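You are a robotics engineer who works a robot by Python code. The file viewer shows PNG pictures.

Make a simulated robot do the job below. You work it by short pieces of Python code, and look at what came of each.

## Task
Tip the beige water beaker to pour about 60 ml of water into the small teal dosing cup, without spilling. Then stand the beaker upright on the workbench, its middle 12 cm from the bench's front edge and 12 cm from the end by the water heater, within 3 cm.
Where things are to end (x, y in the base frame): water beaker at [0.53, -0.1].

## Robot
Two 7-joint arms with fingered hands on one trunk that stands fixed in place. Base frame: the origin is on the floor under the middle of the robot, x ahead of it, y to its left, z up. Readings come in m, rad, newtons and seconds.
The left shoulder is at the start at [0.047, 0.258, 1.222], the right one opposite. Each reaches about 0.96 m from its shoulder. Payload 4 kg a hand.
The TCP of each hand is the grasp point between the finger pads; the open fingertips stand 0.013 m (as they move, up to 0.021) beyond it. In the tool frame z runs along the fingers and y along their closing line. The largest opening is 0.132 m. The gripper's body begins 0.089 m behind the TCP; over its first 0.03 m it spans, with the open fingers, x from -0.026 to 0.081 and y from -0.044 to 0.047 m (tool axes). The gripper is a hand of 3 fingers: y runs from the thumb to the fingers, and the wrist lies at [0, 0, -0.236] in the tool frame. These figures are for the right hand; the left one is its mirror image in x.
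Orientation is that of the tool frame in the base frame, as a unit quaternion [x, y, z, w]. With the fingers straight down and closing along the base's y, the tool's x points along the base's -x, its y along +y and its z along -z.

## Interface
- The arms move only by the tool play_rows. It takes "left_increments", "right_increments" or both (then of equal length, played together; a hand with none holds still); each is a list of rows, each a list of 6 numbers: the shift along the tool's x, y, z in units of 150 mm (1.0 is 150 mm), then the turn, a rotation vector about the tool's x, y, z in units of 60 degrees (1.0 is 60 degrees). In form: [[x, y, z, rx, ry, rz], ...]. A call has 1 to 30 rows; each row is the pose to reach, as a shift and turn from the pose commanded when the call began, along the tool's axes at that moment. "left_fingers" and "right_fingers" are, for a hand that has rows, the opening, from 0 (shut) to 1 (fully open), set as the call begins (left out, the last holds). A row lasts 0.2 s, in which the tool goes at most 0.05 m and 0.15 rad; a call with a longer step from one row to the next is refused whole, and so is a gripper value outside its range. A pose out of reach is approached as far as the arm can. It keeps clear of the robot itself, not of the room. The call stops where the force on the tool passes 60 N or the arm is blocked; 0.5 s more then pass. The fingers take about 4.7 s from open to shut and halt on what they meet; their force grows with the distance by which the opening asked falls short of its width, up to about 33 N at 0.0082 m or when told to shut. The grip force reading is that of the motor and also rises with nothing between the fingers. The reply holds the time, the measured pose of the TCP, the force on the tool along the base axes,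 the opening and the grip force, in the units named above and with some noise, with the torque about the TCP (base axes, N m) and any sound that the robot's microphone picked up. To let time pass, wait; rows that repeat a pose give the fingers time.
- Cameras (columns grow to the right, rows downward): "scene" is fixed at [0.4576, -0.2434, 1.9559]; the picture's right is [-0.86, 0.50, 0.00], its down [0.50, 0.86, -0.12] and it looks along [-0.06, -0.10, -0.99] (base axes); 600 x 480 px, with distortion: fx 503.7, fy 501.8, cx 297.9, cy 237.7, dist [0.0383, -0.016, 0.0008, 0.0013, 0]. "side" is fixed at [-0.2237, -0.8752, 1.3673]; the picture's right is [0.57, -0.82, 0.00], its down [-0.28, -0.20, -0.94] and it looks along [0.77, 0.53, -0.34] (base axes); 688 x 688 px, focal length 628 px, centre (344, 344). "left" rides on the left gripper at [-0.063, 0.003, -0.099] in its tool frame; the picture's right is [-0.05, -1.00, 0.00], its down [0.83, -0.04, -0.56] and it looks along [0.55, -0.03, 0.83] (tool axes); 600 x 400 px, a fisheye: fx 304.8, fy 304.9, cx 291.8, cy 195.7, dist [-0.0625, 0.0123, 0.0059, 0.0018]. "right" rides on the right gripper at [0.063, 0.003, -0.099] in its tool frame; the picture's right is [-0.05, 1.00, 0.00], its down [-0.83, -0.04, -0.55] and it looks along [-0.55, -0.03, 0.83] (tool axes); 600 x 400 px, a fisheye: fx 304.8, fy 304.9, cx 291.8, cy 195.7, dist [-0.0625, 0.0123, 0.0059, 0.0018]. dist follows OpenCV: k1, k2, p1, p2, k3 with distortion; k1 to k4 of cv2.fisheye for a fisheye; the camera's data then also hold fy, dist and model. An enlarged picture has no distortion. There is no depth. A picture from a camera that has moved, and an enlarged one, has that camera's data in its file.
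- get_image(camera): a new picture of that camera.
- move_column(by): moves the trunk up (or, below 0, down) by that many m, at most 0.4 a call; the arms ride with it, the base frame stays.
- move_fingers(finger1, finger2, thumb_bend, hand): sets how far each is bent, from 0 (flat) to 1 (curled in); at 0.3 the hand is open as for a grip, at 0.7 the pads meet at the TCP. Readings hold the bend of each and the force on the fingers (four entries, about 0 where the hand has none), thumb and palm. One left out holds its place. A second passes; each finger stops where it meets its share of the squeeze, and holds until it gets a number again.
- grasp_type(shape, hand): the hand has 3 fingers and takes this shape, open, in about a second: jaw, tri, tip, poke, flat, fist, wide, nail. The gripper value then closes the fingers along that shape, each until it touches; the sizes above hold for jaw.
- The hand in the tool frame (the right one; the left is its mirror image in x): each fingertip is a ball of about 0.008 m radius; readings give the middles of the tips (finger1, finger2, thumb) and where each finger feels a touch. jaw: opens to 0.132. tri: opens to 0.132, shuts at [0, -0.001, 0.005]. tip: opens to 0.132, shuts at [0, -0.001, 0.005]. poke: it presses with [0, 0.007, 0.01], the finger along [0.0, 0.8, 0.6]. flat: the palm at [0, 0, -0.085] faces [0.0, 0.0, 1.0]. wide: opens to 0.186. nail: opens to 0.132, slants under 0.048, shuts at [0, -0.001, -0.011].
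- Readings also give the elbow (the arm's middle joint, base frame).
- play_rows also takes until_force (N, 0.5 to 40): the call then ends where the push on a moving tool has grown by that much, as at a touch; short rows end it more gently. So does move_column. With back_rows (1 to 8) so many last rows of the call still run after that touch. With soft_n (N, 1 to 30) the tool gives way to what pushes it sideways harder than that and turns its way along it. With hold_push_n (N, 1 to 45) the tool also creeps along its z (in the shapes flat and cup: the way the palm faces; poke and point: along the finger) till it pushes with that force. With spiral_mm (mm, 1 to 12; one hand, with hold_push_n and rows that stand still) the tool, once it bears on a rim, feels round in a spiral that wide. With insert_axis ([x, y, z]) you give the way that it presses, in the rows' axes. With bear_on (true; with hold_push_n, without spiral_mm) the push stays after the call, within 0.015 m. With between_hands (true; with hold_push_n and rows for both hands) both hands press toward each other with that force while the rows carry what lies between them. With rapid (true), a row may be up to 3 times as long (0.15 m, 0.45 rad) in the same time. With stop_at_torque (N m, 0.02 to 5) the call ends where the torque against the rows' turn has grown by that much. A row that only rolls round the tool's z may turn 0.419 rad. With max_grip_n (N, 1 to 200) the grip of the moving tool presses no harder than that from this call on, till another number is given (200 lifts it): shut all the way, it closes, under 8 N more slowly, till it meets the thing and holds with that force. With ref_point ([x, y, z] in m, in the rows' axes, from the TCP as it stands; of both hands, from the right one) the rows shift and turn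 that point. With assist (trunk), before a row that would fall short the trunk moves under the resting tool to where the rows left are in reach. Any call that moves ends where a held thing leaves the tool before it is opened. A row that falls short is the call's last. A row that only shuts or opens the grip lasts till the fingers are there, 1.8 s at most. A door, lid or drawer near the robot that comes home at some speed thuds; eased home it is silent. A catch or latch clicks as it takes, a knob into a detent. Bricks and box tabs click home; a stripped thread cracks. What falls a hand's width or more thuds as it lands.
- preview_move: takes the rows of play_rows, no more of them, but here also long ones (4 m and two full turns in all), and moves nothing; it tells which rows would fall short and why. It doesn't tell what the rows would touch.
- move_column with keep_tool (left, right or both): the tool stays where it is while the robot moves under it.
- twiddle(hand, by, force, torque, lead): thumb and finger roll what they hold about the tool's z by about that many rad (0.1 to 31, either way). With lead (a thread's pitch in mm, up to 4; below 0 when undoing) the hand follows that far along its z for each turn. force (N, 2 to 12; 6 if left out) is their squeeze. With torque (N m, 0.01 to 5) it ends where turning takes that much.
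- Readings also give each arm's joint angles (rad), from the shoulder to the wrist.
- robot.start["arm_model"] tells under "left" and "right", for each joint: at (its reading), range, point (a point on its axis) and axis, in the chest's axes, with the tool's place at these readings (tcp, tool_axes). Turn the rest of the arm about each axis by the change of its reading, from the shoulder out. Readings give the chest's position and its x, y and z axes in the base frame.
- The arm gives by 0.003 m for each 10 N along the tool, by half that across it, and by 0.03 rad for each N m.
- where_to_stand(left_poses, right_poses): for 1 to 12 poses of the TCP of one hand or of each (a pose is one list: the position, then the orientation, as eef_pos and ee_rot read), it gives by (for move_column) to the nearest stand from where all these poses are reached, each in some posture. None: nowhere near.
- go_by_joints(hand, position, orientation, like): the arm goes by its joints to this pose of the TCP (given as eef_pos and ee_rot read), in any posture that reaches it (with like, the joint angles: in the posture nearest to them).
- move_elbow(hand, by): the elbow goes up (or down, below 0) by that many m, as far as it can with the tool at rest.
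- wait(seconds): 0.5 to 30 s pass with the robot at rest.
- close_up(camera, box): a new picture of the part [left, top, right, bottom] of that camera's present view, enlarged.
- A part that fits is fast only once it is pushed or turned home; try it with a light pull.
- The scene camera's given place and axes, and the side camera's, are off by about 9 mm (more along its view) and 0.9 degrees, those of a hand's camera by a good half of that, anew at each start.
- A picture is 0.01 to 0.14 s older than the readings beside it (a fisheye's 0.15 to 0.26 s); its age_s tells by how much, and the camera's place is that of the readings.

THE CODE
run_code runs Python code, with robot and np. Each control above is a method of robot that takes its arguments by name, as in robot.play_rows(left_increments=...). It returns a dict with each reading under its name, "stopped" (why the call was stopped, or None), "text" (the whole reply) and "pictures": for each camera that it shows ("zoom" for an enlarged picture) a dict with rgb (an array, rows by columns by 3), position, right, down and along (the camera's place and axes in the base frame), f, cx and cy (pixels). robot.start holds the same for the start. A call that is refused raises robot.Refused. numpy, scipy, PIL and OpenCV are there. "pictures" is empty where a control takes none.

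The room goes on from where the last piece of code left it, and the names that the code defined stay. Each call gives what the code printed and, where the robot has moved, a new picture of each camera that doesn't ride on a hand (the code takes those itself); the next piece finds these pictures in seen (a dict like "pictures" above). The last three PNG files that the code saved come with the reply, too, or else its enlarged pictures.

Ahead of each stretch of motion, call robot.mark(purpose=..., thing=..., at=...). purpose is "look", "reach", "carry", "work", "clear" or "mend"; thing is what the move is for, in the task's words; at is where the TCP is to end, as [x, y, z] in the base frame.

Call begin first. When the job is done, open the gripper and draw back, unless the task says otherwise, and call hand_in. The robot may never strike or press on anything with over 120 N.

Request:
begin()

```text
The code runs in /workdir/runs/start0.
time_s: 0.0
left_eef_pos: [0.4818, -0.0968, 1.2019]
left_ee_rot: [0.0, 1.0, 0.0, 0.0]
left_contact_force: [0.0, 0.0, -0.2]
left_wrist_torque: [0.02, -0.01, -0.01]
left_gripper_width: 0.1319
left_grasp_force: 0.0
left_shape: jaw
left_bend: [0.3, 0.3, 0.3]
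left_finger forces: [0.0, 0.1, 0.0, 0.0, 0.0, 0.1]
left_fingertips: [[-0.0124, 0.0738, 0.0048], [0.0122, 0.0737, 0.0051], [-0.0005, -0.0753, 0.0047]]
left_joint angles: [1.899, 0.035, -1.267, 1.171, -1.485, 1.936, -0.384]
left_elbow: [0.3773, 0.2413, 1.3065]
right_eef_pos: [0.3692, -0.5689, 1.2564]
right_ee_rot: [0.001, 1.0, 0.001, 0.0]
right_contact_force: [0.2, 0.0, -0.7]
right_wrist_torque: [0.03, 0.01, -0.02]
right_gripper_width: 0.132
right_grasp_force: 0.2
right_shape: jaw
right_bend: [0.3, 0.3, 0.3]
right_finger forces: [0.1, 0.0, 0.0, 0.0, 0.0, 0.0]
right_fingertips: [[0.0121, 0.0737, 0.0053], [-0.012, 0.0743, 0.0046], [0.0003, -0.0748, 0.0038]]
right_joint angles: [0.534, 2.128, -0.229, 1.545, -1.058, 1.806, 1.426]
right_elbow: [0.0072, -0.551, 1.3917]
trunk travel left (down, up): [-0.253, 0.208]
chest position: [0.0123, -0.0034, 1.2254]
chest axes: [[0.9933, 0.0001, -0.1152], [0.0002, 1.0, 0.0024], [0.1152, -0.0025, 0.9933]]
at 0 s; pictures: scene, side
```

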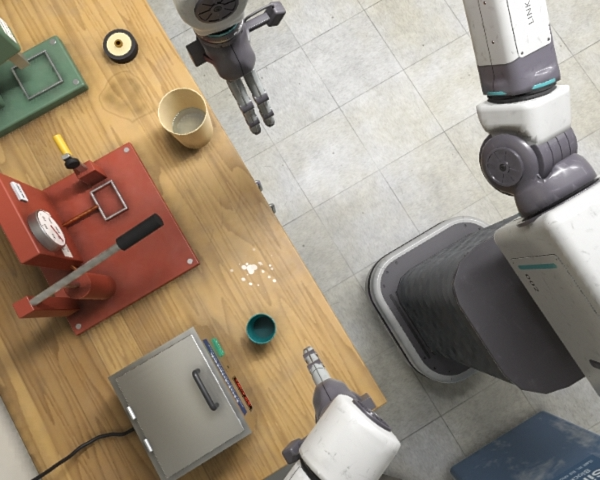

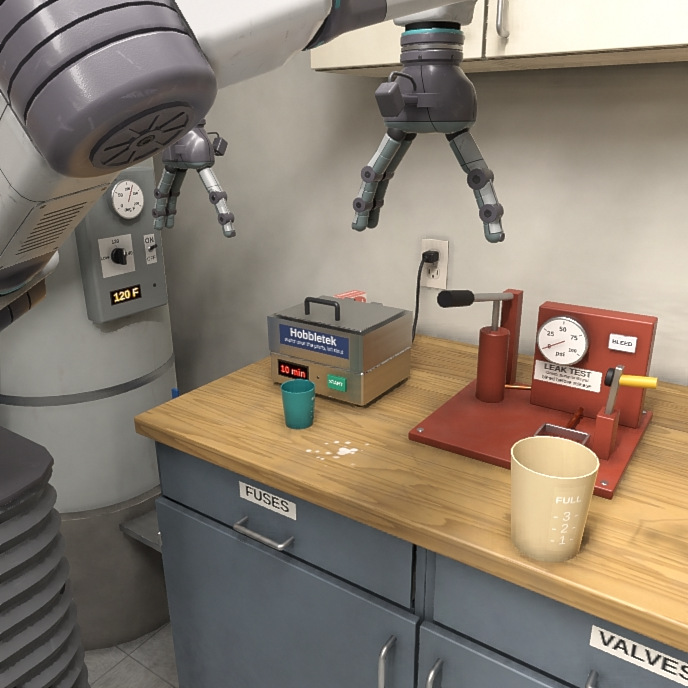

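```python
import numpy as np, cv2, json
from PIL import Image
print(robot.start.keys())
for k,v in robot.start['pictures'].items():
    print(k,{a:b for a,b in v.items() if a!='rgb'})
print(json.dumps(robot.start['arm_model'],default=lambda o:np.array(o).tolist()))
Z={}
def zoom(name,cam,box):
    r=robot.close_up(camera=cam,box=box)
    p=r['pictures']['zoom']; Z[name]=p
    Image.fromarray(p['rgb']).save(name+'.png')
    print(name,p['rgb'].shape,{a:b for a,b in p.items() if a!='rgb'})
    return p
zoom('sb','scene',[140,75,230,165]);zoom('db','side',[480,420,630,570]);zoom('dc','side',[258,365,338,445])
```

```text
dict_keys(['stopped', 'text', 'time_s', 'left_eef_pos', 'left_ee_rot', 'left_contact_force', 'left_wrist_torque', 'left_gripper_width', 'left_grasp_force', 'left_shape', 'left_bend', 'left_finger forces', 'left_fingertips', 'left_joint angles', 'left_elbow', 'right_eef_pos', 'right_ee_rot', 'right_contact_force', 'right_wrist_torque', 'right_gripper_width', 'right_grasp_force', 'right_shape', 'right_bend', 'right_finger forces', 'right_fingertips', 'right_joint angles', 'right_elbow', 'trunk travel left (down, up)', 'chest position', 'chest axes', 'pictures', 'arm_model'])
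scene {'position': array([ 0.4576, -0.2434,  1.9559]), 'right': array([-0.8638,  0.5039,  0.    ]), 'down': array([ 0.5002,  0.8575, -0.12  ]), 'along': array([-0.0605, -0.1037, -0.9928]), 'f': 503.7, 'cx': 297.9, 'cy': 237.7, 'fy': 501.8, 'dist': array([ 0.0383, -0.016 ,  0.0008,  0.0013,  0.    ]), 'model': 'radial', 'age_s': 0.098}
right {'position': array([ 0.3063, -0.5654,  1.3545]), 'right': array([0.0543, 0.9985, 0.0024]), 'down': array([ 0.8308, -0.0465,  0.5546]), 'along': array([ 0.554 , -0.0281, -0.8321]), 'f': 304.8, 'cx': 291.8, 'cy': 195.7, 'fy': 304.9, 'dist': array([-0.0625,  0.0123,  0.0059,  0.0018]), 'model': 'fisheye', 'age_s': 0.223}
left {'position': array([ 0.5428, -0.0946,  1.3011]), 'right': array([ 5.070e-02, -9.988e-01, -5.000e-04]), 'down': array([-0.83  , -0.0424,  0.5561]), 'along': array([-0.5554, -0.0278, -0.8311]), 'f': 304.8, 'cx': 291.8, 'cy': 195.7, 'fy': 304.9, 'dist': array([-0.0625,  0.0123,  0.0059,  0.0018]), 'model': 'fisheye', 'age_s': 0.227}
side {'position': array([-0.2237, -0.8752,  1.3673]), 'right': array([ 0.5679, -0.8231,  0.    ]), 'down': array([-0.2826, -0.195 , -0.9392]), 'along': array([ 0.7731,  0.5333, -0.3434]), 'f': 627.8, 'cx': 344.0, 'cy': 344.0, 'age_s': 0.083}
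{"left": {"at": [1.89962, 0.03421, -1.26781, 1.17199, -1.48475, 1.93505, -0.38397], "range": [[-1.15192, 2.96706], [-0.40143, 2.56563], [-2.56563, 2.56563], [0.03491, 2.51327], [-2.86234, 2.86234], [-2.00713, 2.00713], [-3.00197, 3.00197]], "point": [[0.0362, 0.1876, 0.0001], [0.0362, 0.2612, -0.0001], [0.1325, 0.2647, 0.0331], [0.355, 0.2429, 0.1198], [0.4197, 0.1525, 0.1731], [0.4371, -0.0909, 0.267], [0.4435, -0.0911, 0.2124]], "axis": [[-0.0003, -1.0, 0.0024], [-0.3259, 0.0024, 0.9454], [-0.9449, -0.0347, -0.3256], [0.3206, -0.3005, -0.8983], [-0.3055, 0.8649, -0.3983], [0.9208, 0.3748, 0.1076], [-0.1176, 0.0039, 0.993]], "slides": [false, false, false, false, false, false, false], "tcp": [0.4649, -0.0918, 0.0323], "tool_axes": [[-0.9931, -0.0002, -0.1176], [0.0003, 1.0, -0.0039], [0.1176, -0.0039, -0.993]]}, "right": {"at": [0.53355, 2.12808, -0.22829, 1.54444, -1.05854, 1.80607, 1.42558], "range": [[-1.15192, 2.96706], [-0.40143, 2.56563], [-2.56563, 2.56563], [0.03491, 2.51327], [-2.86234, 2.86234], [-2.00713, 2.00713], [-3.00197, 3.00197]], "point": [[0.0361, -0.1816, 0.001], [0.0361, -0.2552, 0.0012], [0.0085, -0.3415, 0.0477], [-0.0263, -0.5468, 0.1668], [0.0749, -0.5903, 0.222], [0.3193, -0.5617, 0.3103], [0.3258, -0.5618, 0.2557]], "axis": [[-0.0003, -1.0, 0.0024], [-0.8595, -0.001, -0.5112], [-0.2706, -0.8475, 0.4566], [-0.2279, 0.5172, 0.825], [0.9279, -0.1415, 0.345], [0.1456, 0.9892, 0.0142], [0.1176, -0.003, -0.9931]], "slides": [false, false, false, false, false, false, false], "tcp": [0.3471, -0.5624, 0.0756], "tool_axes": [[-0.9931, 0.0017, -0.1176], [0.002, 1.0, -0.0028], [0.1176, -0.003, -0.9931]]}}
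sb (479, 600, 3) {'position': array([ 0.4576, -0.2434,  1.9559]), 'right': array([-0.8638,  0.5039,  0.    ]), 'down': array([ 0.5002,  0.8575, -0.12  ]), 'along': array([-0.0605, -0.1037, -0.9928]), 'f': 2679.7, 'cx': 898.9, 'cy': 865.9, 'age_s': 0.098}
db (688, 688, 3) {'position': array([-0.2237, -0.8752,  1.3673]), 'right': array([ 0.5679, -0.8231,  0.    ]), 'down': array([-0.2826, -0.195 , -0.9392]), 'along': array([ 0.7731,  0.5333, -0.3434]), 'f': 2879.5, 'cx': -623.8, 'cy': -348.6, 'age_s': 0.083}
dc (688, 688, 3) {'position': array([-0.2237, -0.8752,  1.3673]), 'right': array([ 0.5679, -0.8231,  0.    ]), 'down': array([-0.2826, -0.195 , -0.9392]), 'along': array([ 0.7731,  0.5333, -0.3434]), 'f': 5399.2, 'cx': 739.6, 'cy': -180.6, 'age_s': 0.083}
at 0 s; pictures: sb.png, db.png, dc.png
```

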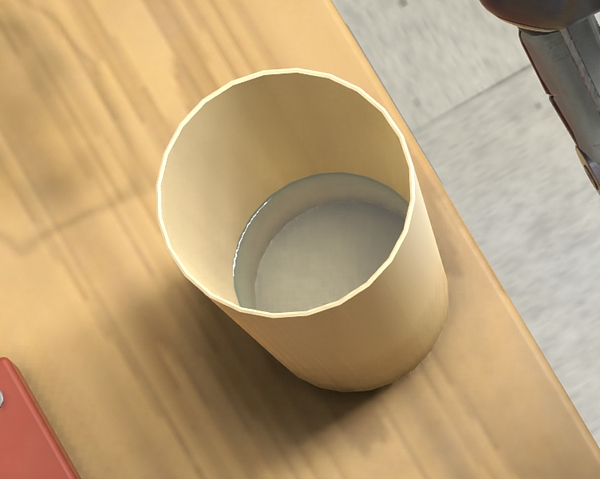

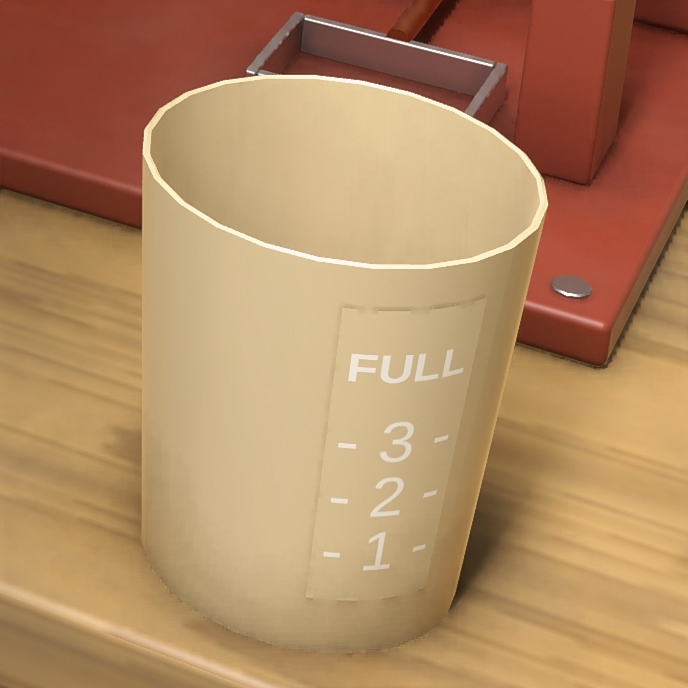

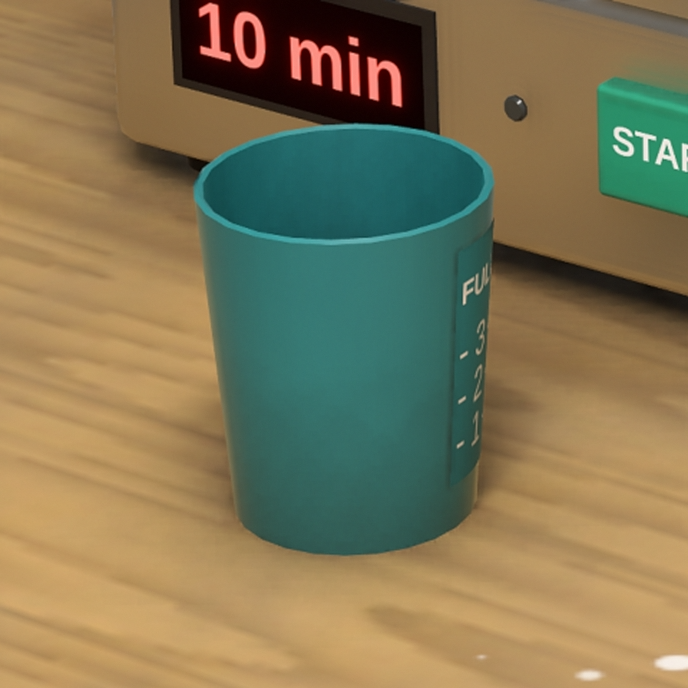

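```python
zoom('sc','scene',[228,302,294,355])
for c in ['left','right']:
    r=robot.get_image(camera=c); p=r['pictures'][c]; Z[c+'0']=p
    Image.fromarray(p['rgb']).resize((1200,800),Image.LANCZOS).save(c+'0.png')
```

```text
sc (479, 600, 3) {'position': array([ 0.4576, -0.2434,  1.9559]), 'right': array([-0.8638,  0.5039,  0.    ]), 'down': array([ 0.5002,  0.8575, -0.12  ]), 'along': array([-0.0605, -0.1037, -0.9928]), 'f': 4554.7, 'cx': 633.0, 'cy': -583.2, 'age_s': 0.098}
at 0 s; pictures: sc.png, left0.png, right0.png
```

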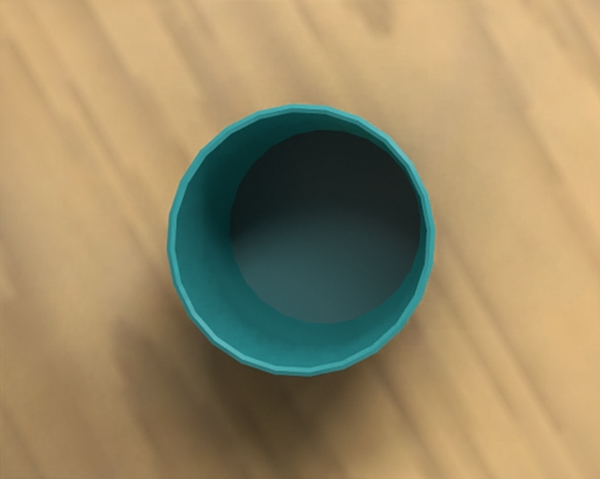

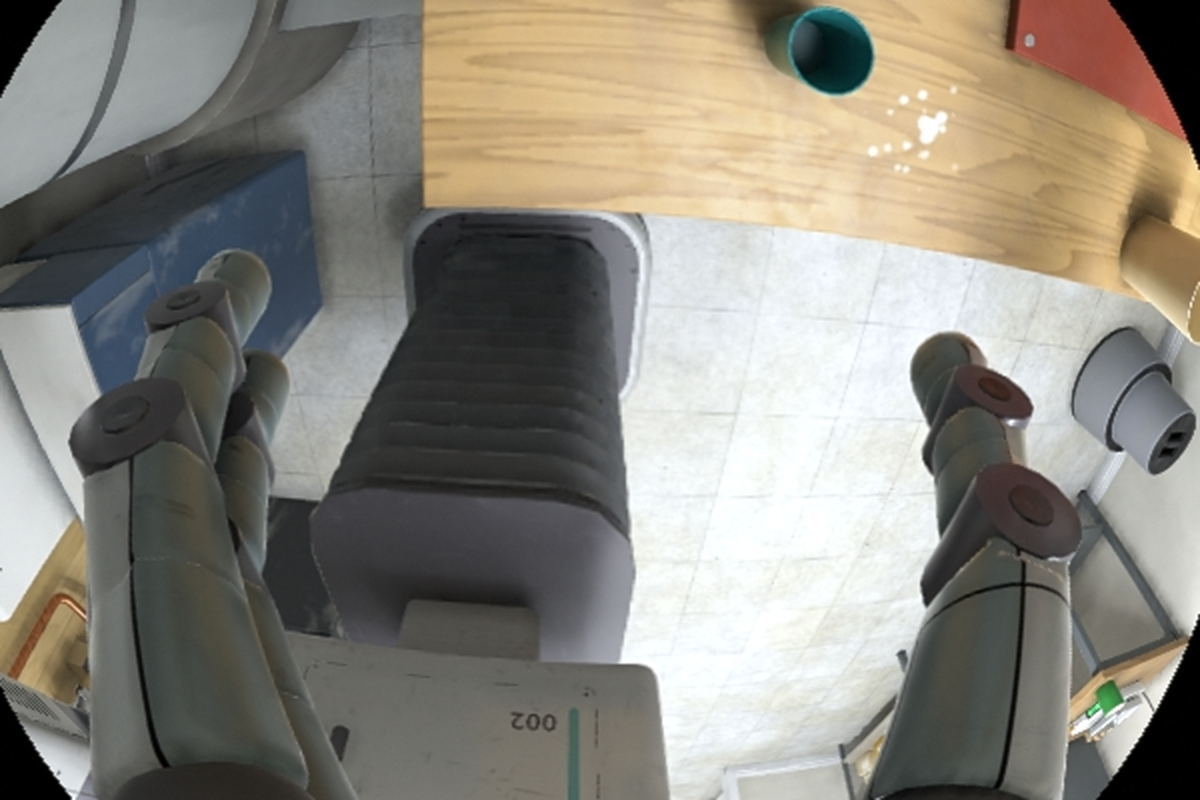

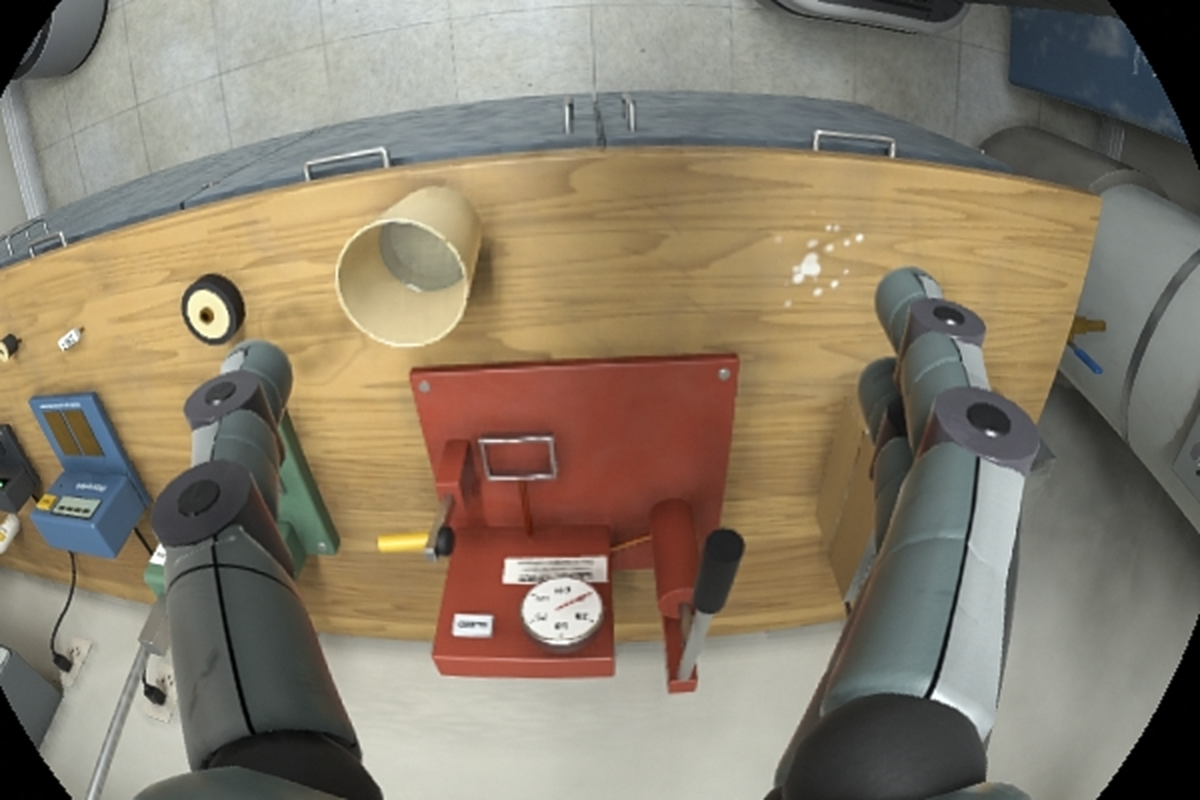

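```python
zoom('s1','scene',[180,235,290,323]);zoom('d1','side',[295,385,435,525]);zoom('s2','scene',[290,330,400,418])
```

```text
s1 (479, 600, 3) {'position': array([ 0.4576, -0.2434,  1.9559]), 'right': array([-0.8638,  0.5039,  0.    ]), 'down': array([ 0.5002,  0.8575, -0.12  ]), 'along': array([-0.0605, -0.1037, -0.9928]), 'f': 2733.7, 'cx': 640.9, 'cy': 14.8, 'age_s': 0.098}
d1 (688, 688, 3) {'position': array([-0.2237, -0.8752,  1.3673]), 'right': array([ 0.5679, -0.8231,  0.    ]), 'down': array([-0.2826, -0.195 , -0.9392]), 'along': array([ 0.7731,  0.5333, -0.3434]), 'f': 3085.2, 'cx': 240.8, 'cy': -201.5, 'age_s': 0.083}
s2 (479, 600, 3) {'position': array([ 0.4576, -0.2434,  1.9559]), 'right': array([-0.8638,  0.5039,  0.    ]), 'down': array([ 0.5002,  0.8575, -0.12  ]), 'along': array([-0.0605, -0.1037, -0.9928]), 'f': 2748.8, 'cx': 44.0, 'cy': -503.5, 'age_s': 0.098}
at 0 s; pictures: s1.png, d1.png, s2.png
```

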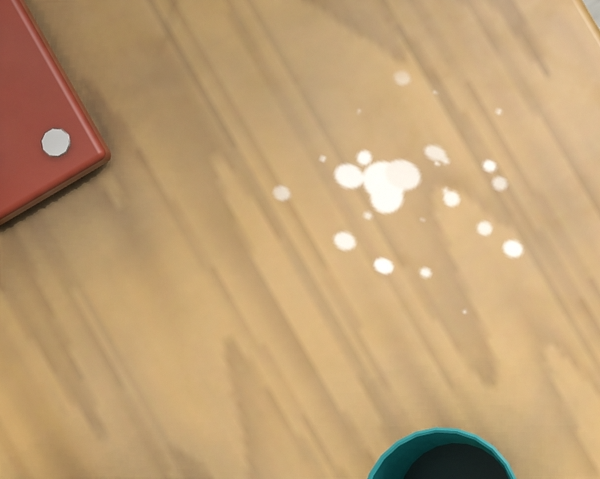

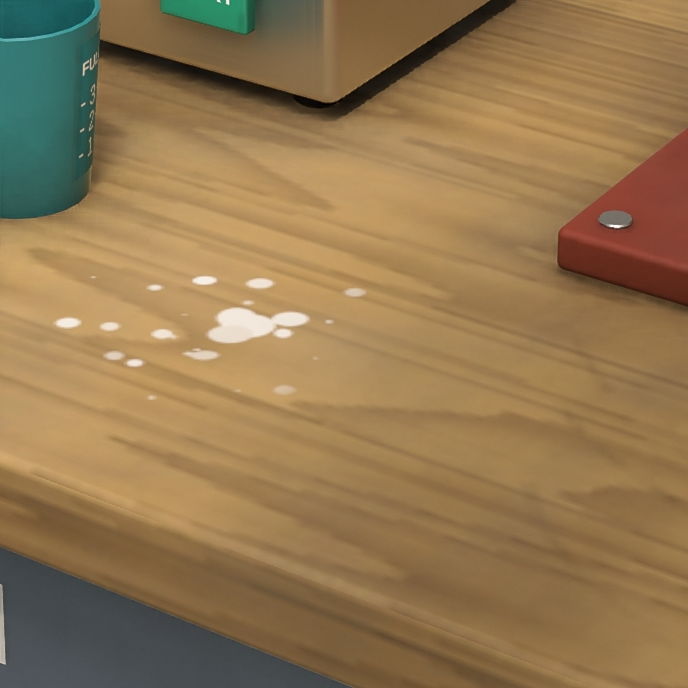

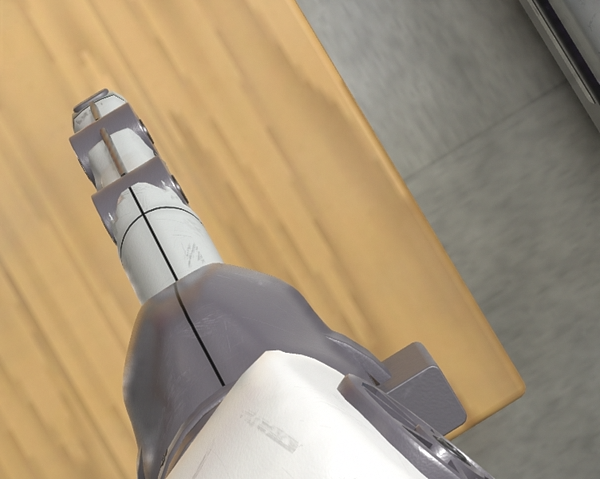

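```python
zoom('d2','side',[335,120,515,300]);zoom('d3','side',[135,140,255,260]);zoom('d4','side',[115,370,235,490])
```

```text
d2 (688, 688, 3) {'position': array([-0.2237, -0.8752,  1.3673]), 'right': array([ 0.5679, -0.8231,  0.    ]), 'down': array([-0.2826, -0.195 , -0.9392]), 'along': array([ 0.7731,  0.5333, -0.3434]), 'f': 2399.6, 'cx': 34.4, 'cy': 856.2, 'age_s': 0.083}
d3 (688, 688, 3) {'position': array([-0.2237, -0.8752,  1.3673]), 'right': array([ 0.5679, -0.8231,  0.    ]), 'down': array([-0.2826, -0.195 , -0.9392]), 'along': array([ 0.7731,  0.5333, -0.3434]), 'f': 3599.4, 'cx': 1198.3, 'cy': 1169.6, 'age_s': 0.083}
d4 (688, 688, 3) {'position': array([-0.2237, -0.8752,  1.3673]), 'right': array([ 0.5679, -0.8231,  0.    ]), 'down': array([-0.2826, -0.195 , -0.9392]), 'along': array([ 0.7731,  0.5333, -0.3434]), 'f': 3599.4, 'cx': 1312.9, 'cy': -149.1, 'age_s': 0.083}
at 0 s; pictures: d2.png, d3.png, d4.png
```

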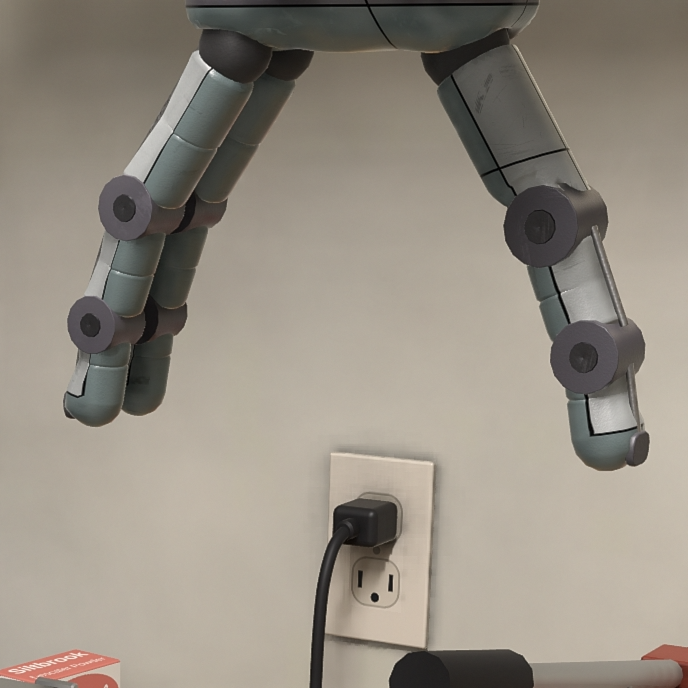

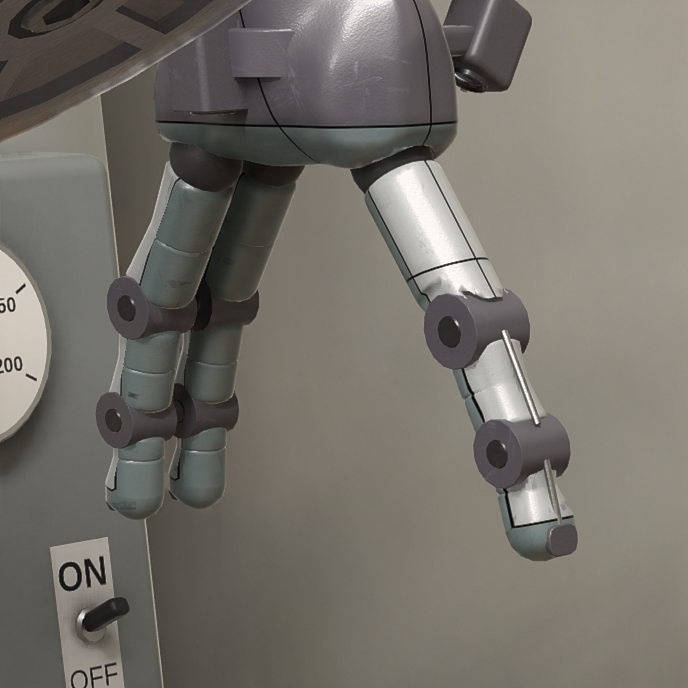

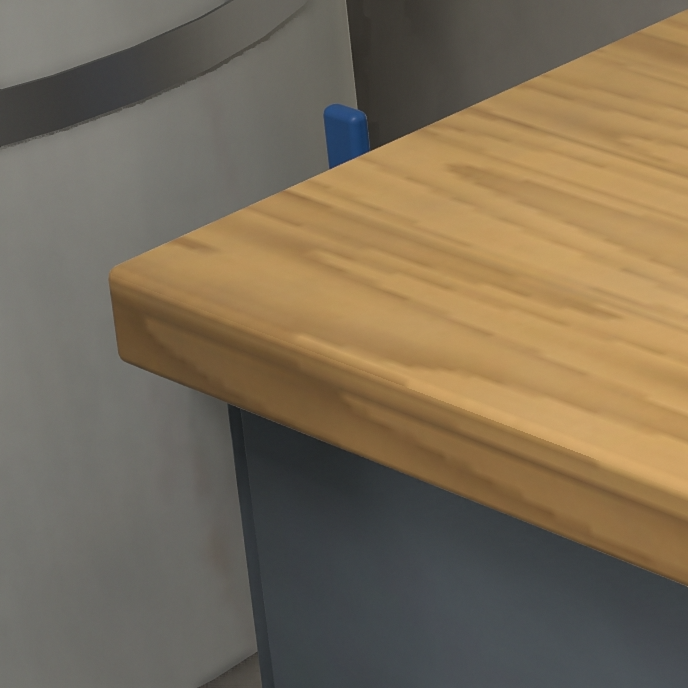

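```python
zoom('s3','scene',[110,60,290,180]);zoom('l1','left',[370,0,530,106]);zoom('r1','right',[155,85,305,205])
```

```text
s3 (479, 600, 3) {'position': array([ 0.4576, -0.2434,  1.9559]), 'right': array([-0.8638,  0.5039,  0.    ]), 'down': array([ 0.5002,  0.8575, -0.12  ]), 'along': array([-0.0605, -0.1037, -0.9928]), 'f': 1686.1, 'cx': 626.4, 'cy': 633.2, 'age_s': 0.098}
l1 (600, 600, 3) {'position': array([ 0.5428, -0.0946,  1.3011]), 'right': array([ 5.070e-02, -9.988e-01, -5.000e-04]), 'down': array([-0.83  , -0.0424,  0.5561]), 'along': array([-0.5554, -0.0278, -0.8311]), 'f': 547.2, 'cx': -149.8, 'cy': 693.3, 'age_s': 0.227}
r1 (600, 600, 3) {'position': array([ 0.3063, -0.5654,  1.3545]), 'right': array([0.0543, 0.9985, 0.0024]), 'down': array([ 0.8308, -0.0465,  0.5546]), 'along': array([ 0.554 , -0.0281, -0.8321]), 'f': 1061.6, 'cx': 551.4, 'cy': 505.2, 'age_s': 0.223}
at 0 s; pictures: s3.png, l1.png, r1.png
```

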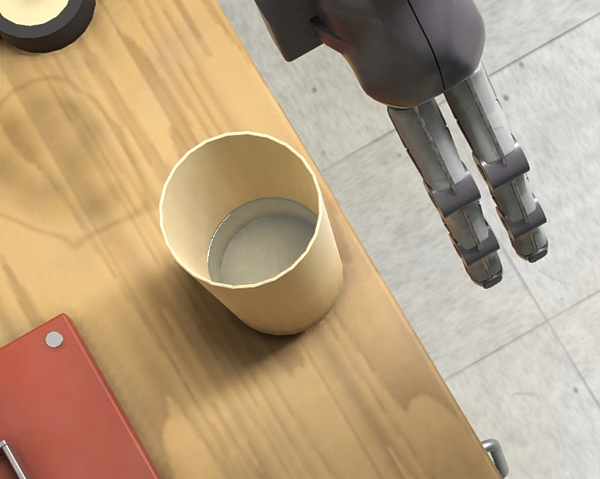

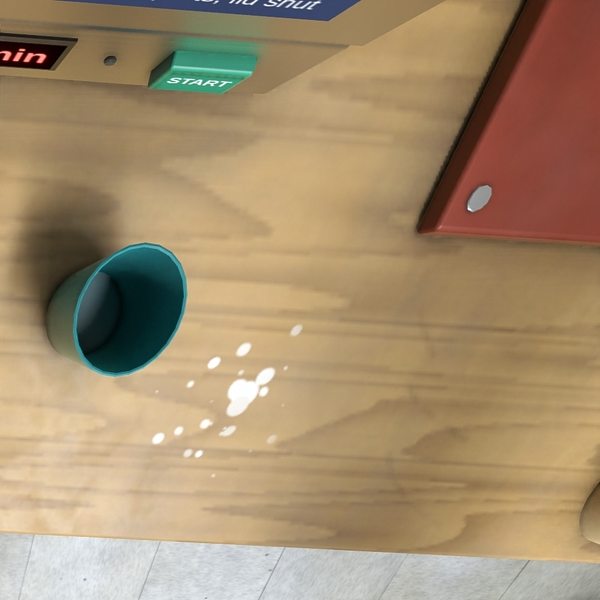

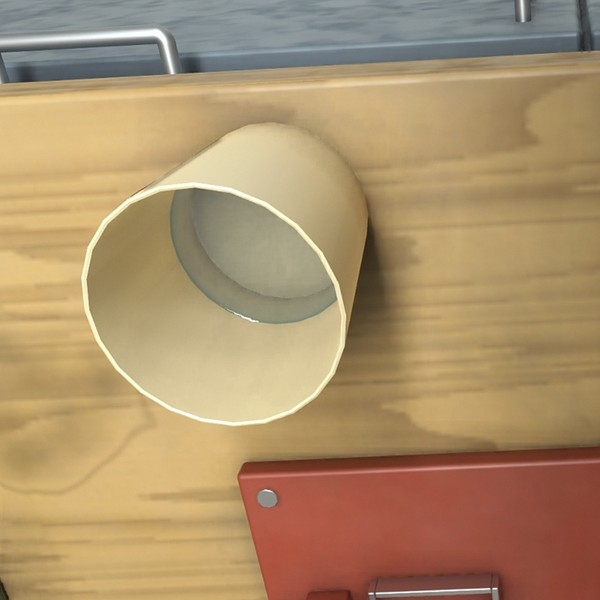

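```python
zoom('r2','right',[340,95,450,205]);zoom('l2','left',[180,60,260,140]);zoom('r3','right',[515,70,575,130])
```

```text
r2 (600, 600, 3) {'position': array([ 0.3063, -0.5654,  1.3545]), 'right': array([0.0543, 0.9985, 0.0024]), 'down': array([ 0.8308, -0.0465,  0.5546]), 'along': array([ 0.554 , -0.0281, -0.8321]), 'f': 1320.5, 'cx': -211.4, 'cy': 535.2, 'age_s': 0.223}
l2 (600, 600, 3) {'position': array([ 0.5428, -0.0946,  1.3011]), 'right': array([ 5.070e-02, -9.988e-01, -5.000e-04]), 'down': array([-0.83  , -0.0424,  0.5561]), 'along': array([-0.5554, -0.0278, -0.8311]), 'f': 1824.7, 'cx': 784.1, 'cy': 938.9, 'age_s': 0.227}
r3 (600, 600, 3) {'position': array([ 0.3063, -0.5654,  1.3545]), 'right': array([0.0543, 0.9985, 0.0024]), 'down': array([ 0.8308, -0.0465,  0.5546]), 'along': array([ 0.554 , -0.0281, -0.8321]), 'f': 888.8, 'cx': -858.7, 'cy': 749.7, 'age_s': 0.223}
at 0 s; pictures: r2.png, l2.png, r3.png
```

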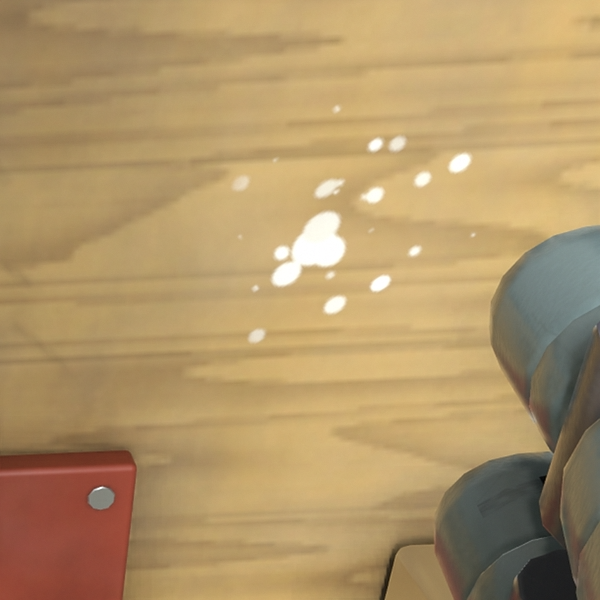

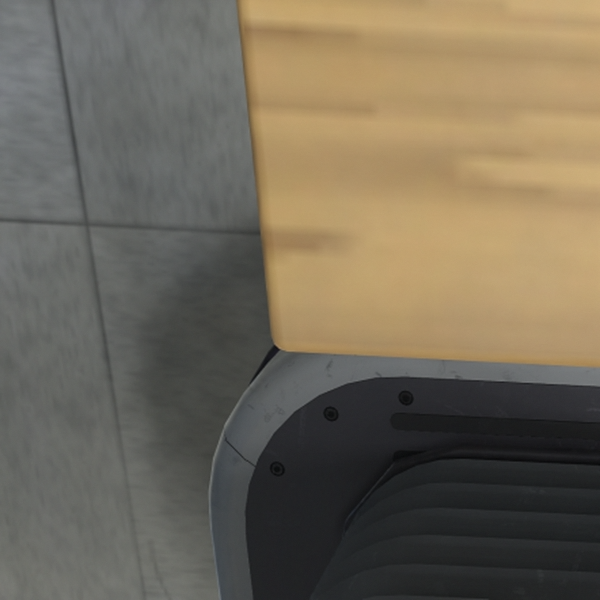

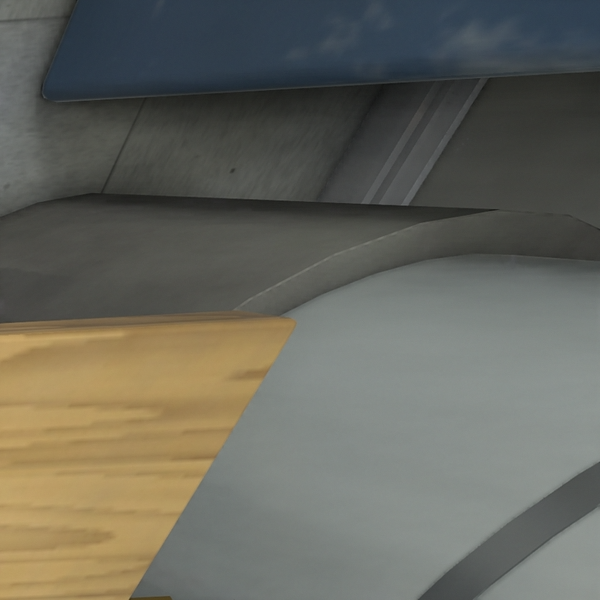

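```python
zoom('r4','right',[95,155,165,225]);zoom('r5','right',[415,120,515,220]);zoom('l3','left',[80,115,180,215]);
```

```text
r4 (600, 600, 3) {'position': array([ 0.3063, -0.5654,  1.3545]), 'right': array([0.0543, 0.9985, 0.0024]), 'down': array([ 0.8308, -0.0465,  0.5546]), 'along': array([ 0.554 , -0.0281, -0.8321]), 'f': 1769.4, 'cx': 1391.1, 'cy': 340.5, 'age_s': 0.223}
r5 (600, 600, 3) {'position': array([ 0.3063, -0.5654,  1.3545]), 'right': array([0.0543, 0.9985, 0.0024]), 'down': array([ 0.8308, -0.0465,  0.5546]), 'along': array([ 0.554 , -0.0281, -0.8321]), 'f': 1109.9, 'cx': -481.7, 'cy': 426.0, 'age_s': 0.223}
l3 (600, 600, 3) {'position': array([ 0.5428, -0.0946,  1.3011]), 'right': array([ 5.070e-02, -9.988e-01, -5.000e-04]), 'down': array([-0.83  , -0.0424,  0.5561]), 'along': array([-0.5554, -0.0278, -0.8311]), 'f': 1168.8, 'cx': 1053.6, 'cy': 454.4, 'age_s': 0.227}
at 0 s; pictures: r4.png, r5.png, l3.png
```

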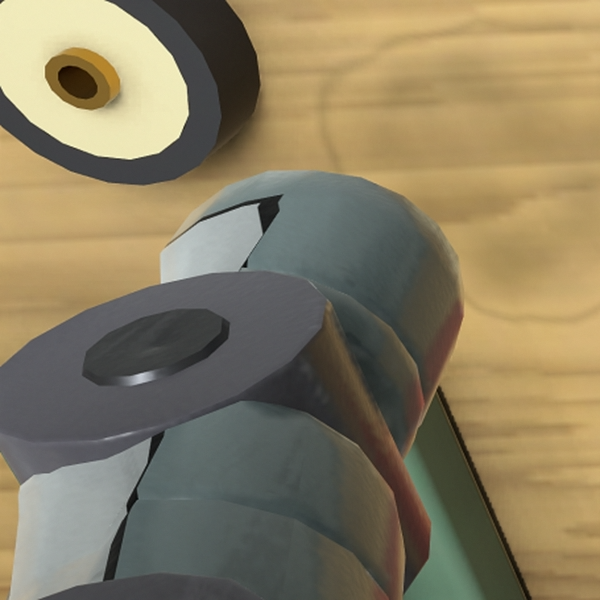

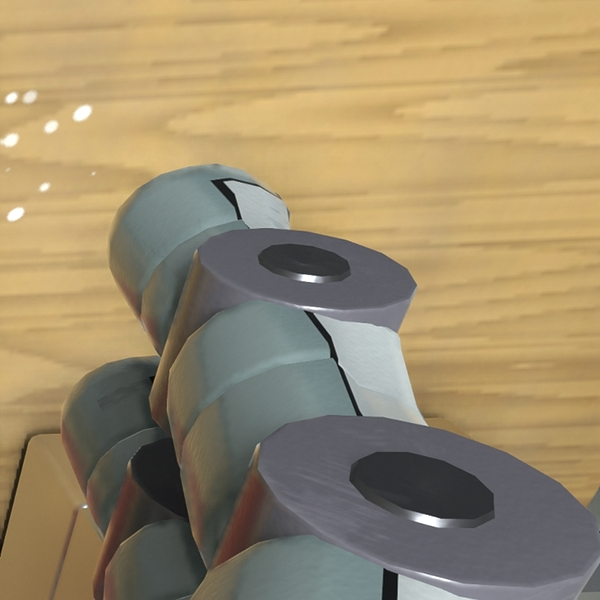

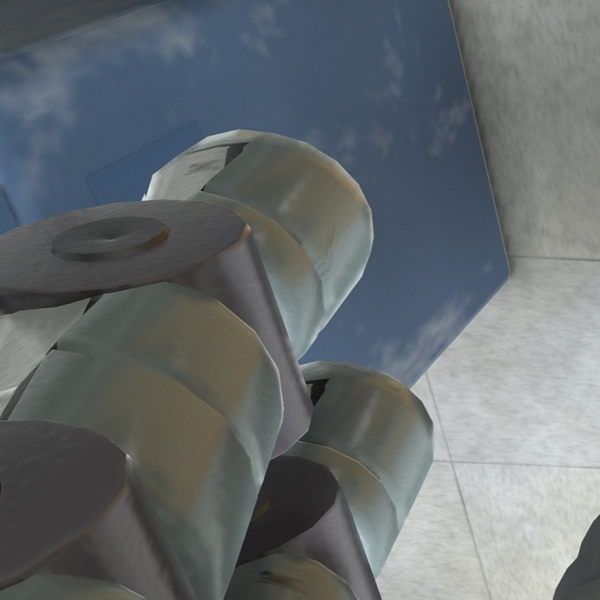

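```python
zoom('l4','left',[440,150,510,220]);zoom('s4','scene',[0,130,220,345]);zoom('d5','side',[400,270,670,540]);
```

```text
l4 (600, 600, 3) {'position': array([ 0.5428, -0.0946,  1.3011]), 'right': array([ 5.070e-02, -9.988e-01, -5.000e-04]), 'down': array([-0.83  , -0.0424,  0.5561]), 'along': array([-0.5554, -0.0278, -0.8311]), 'f': 1572.6, 'cx': -846.1, 'cy': 371.5, 'age_s': 0.227}
s4 (479, 600, 3) {'position': array([ 0.4576, -0.2434,  1.9559]), 'right': array([-0.8638,  0.5039,  0.    ]), 'down': array([ 0.5002,  0.8575, -0.12  ]), 'along': array([-0.0605, -0.1037, -0.9928]), 'f': 1119.9, 'cx': 674.6, 'cy': 239.8, 'age_s': 0.098}
d5 (688, 688, 3) {'position': array([-0.2237, -0.8752,  1.3673]), 'right': array([ 0.5679, -0.8231,  0.    ]), 'down': array([-0.2826, -0.195 , -0.9392]), 'along': array([ 0.7731,  0.5333, -0.3434]), 'f': 1599.7, 'cx': -142.7, 'cy': 188.6, 'age_s': 0.083}
at 0 s; pictures: l4.png, s4.png, d5.png
```

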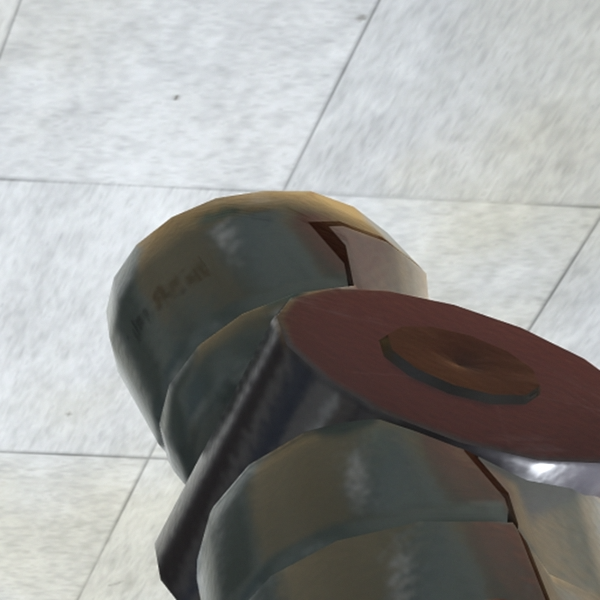

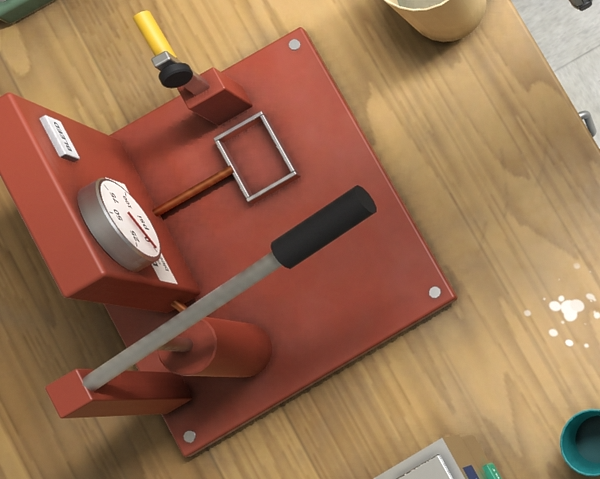

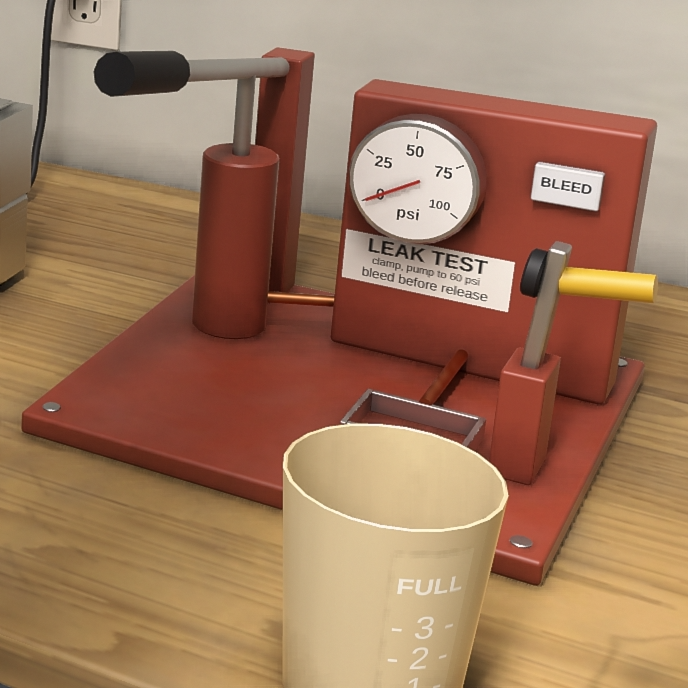

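```python
from scipy.spatial.transform import Rotation as Rot
from scipy.optimize import least_squares
from scipy.ndimage import map_coordinates
S=robot.start
camof=lambda n:{'s':'scene','d':'side','l':'left','r':'right'}[n[0]]
CAMS=['scene','side','left','right']
corr={c:np.zeros(6) for c in CAMS}
def campose(p,c):
    R=np.array([p['right'],p['down'],p['along']]).T
    U,_,Vt=np.linalg.svd(R);R=U@Vt
    return np.array(p['position'])+R@c[3:], R@Rot.from_rotvec(c[:3]).as_matrix()
def proj(n,X,cr=None):
    cr=corr if cr is None else cr
    p=Z[n];t,R=campose(p,cr[camof(n)])
    q=(np.atleast_2d(X)-t)@R
    return np.stack([p['cx']+p['f']*q[:,0]/q[:,2],p['cy']+p['f']*q[:,1]/q[:,2]],1)
def ray(n,uv,cr=None):
    cr=corr if cr is None else cr
    p=Z[n];t,R=campose(p,cr[camof(n)]);uv=np.atleast_2d(uv).astype(float)
    d=np.stack([(uv[:,0]-p['cx'])/p['f'],(uv[:,1]-p['cy'])/p['f'],np.ones(len(uv))],1)@R.T
    return t,d/np.linalg.norm(d,axis=1)[:,None]
def onz(n,uv,z,cr=None):
    t,d=ray(n,uv,cr);return t+d*((z-t[2])/d[:,2])[:,None]
def tri(obs,cr=None):
    A=np.zeros((3,3));b=np.zeros(3)
    for n,uv in obs.items():
        t,d=ray(n,uv,cr);M=np.eye(3)-np.outer(d[0],d[0]);A+=M;b+=M@t
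    return np.linalg.solve(A,b)
LM={
'spA':{'s1':(512.5,248.5),'d1':(67.5,322.5),'l1':(158,438),'r2':(459.5,162.5)},
'spB':{'s1':(281.5,193),'d1':(355,292.5),'l1':(296,330),'r2':(257,335.5)},
'spC':{'s1':(402,77.5),'d1':(284.5,390),'l1':(271.5,439.5),'r2':(240.5,183)},
'spD':{'s1':(383.5,266),'d1':(204,280.5),'l1':(213.5,362.5),'r2':(380,283)},
'b1':{'s1':(55.5,142.5),'d1':(615.5,218),'l1':(480,198),'r2':(101.5,498)},
'b2':{'s3':(54,339.5),'db':(571.5,286),'r1':(267,498.5)},
'corner':{'s2':(527,391),'d4':(108,269),'l2':(275,351),'r3':(297,319)},
'gauge':{'s4':(140,227),'d5':(414,182)},
'btop':{'s4':(47.5,386),'d5':(262,56)},
}
LM.pop('gauge');LM.pop('btop')
for k,o in LM.items():
    X=tri(o);print(k,X.round(4),{n:((proj(n,X)[0]-uv)/Z[n]['f']*1000).round(1).tolist() for n,uv in o.items()})
def tipw(r,h,i): return np.array(r[h+'_eef_pos'])+Rot.from_quat(r[h+'_ee_rot']).apply(r[h+'_fingertips'][i])
KN=[('d2',(98,399),tipw(S,'right',0)),('d2',(139,389),tipw(S,'right',1)),('d2',(604,438),tipw(S,'right',2)),
('d3',(135,491),tipw(S,'left',1)),('d3',(197,481),tipw(S,'left',0)),('d3',(537,527),tipw(S,'left',2)),
('s3',(484,266),tipw(S,'right',1)),('s3',(529,241),tipw(S,'right',0)),
('r4',(310,298),tipw(S,'right',2)),('r5',(202,243),tipw(S,'right',0)),('r5',(141,425),tipw(S,'right',1)),
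('l3',(260,222),tipw(S,'left',0)),('l3',(340,437),tipw(S,'left',1)),('l4',(268,310),tipw(S,'left',2))]
for n,uv,X in KN: print(n,uv,proj(n,X).round(0))
```

```text
spA [ 0.4836 -0.3153  0.8566] {'s1': [-6.5, -9.6], 'd1': [-1.8, -2.8], 'l1': [-29.6, 4.5], 'r2': [2.6, 4.4]}
spB [ 0.553  -0.3823  0.8574] {'s1': [-7.2, -10.2], 'd1': [-3.0, -2.9], 'l1': [-38.4, 9.2], 'r2': [3.0, 5.8]}
spC [ 0.4873 -0.3981  0.8578] {'s1': [-6.4, -10.3], 'd1': [-2.9, -3.3], 'l1': [-32.7, 3.7], 'r2': [3.0, 5.6]}
spD [ 0.5321 -0.3358  0.8567] {'s1': [-7.0, -9.8], 'd1': [-2.2, -2.7], 'l1': [-34.1, 7.6], 'r2': [3.1, 4.8]}
b1 [ 0.6191 -0.4439  0.8749] {'s1': [-7.7, -11.1], 'd1': [-3.9, -2.6], 'l1': [-53.6, 17.3], 'r2': [4.2, 7.4]}
b2 [ 0.6228 -0.7337  0.8659] {'s3': [-7.6, -10.1], 'db': [-11.3, 5.9], 'r1': [8.7, 5.9]}
corner [0.4073 0.031  0.8478] {'s2': [-6.6, -6.1], 'd4': [-2.5, -0.6], 'l2': [-15.6, -0.9], 'r3': [1.4, -3.4]}
d2 (98, 399) [[ 94. 408.]]
d2 (139, 389) [[137. 394.]]
d2 (604, 438) [[598. 451.]]
d3 (135, 491) [[143. 477.]]
d3 (197, 481) [[208. 464.]]
d3 (537, 527) [[545. 519.]]
s3 (484, 266) [[486. 242.]]
s3 (529, 241) [[534. 215.]]
r4 (310, 298) [[300. 325.]]
r5 (202, 243) [[237. 246.]]
r5 (141, 425) [[180. 445.]]
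l3 (260, 222) [[278. 239.]]
l3 (340, 437) [[354. 452.]]
l4 (268, 310) [[112. 316.]]
at 0 s; pictures: none, as the robot has not moved
```

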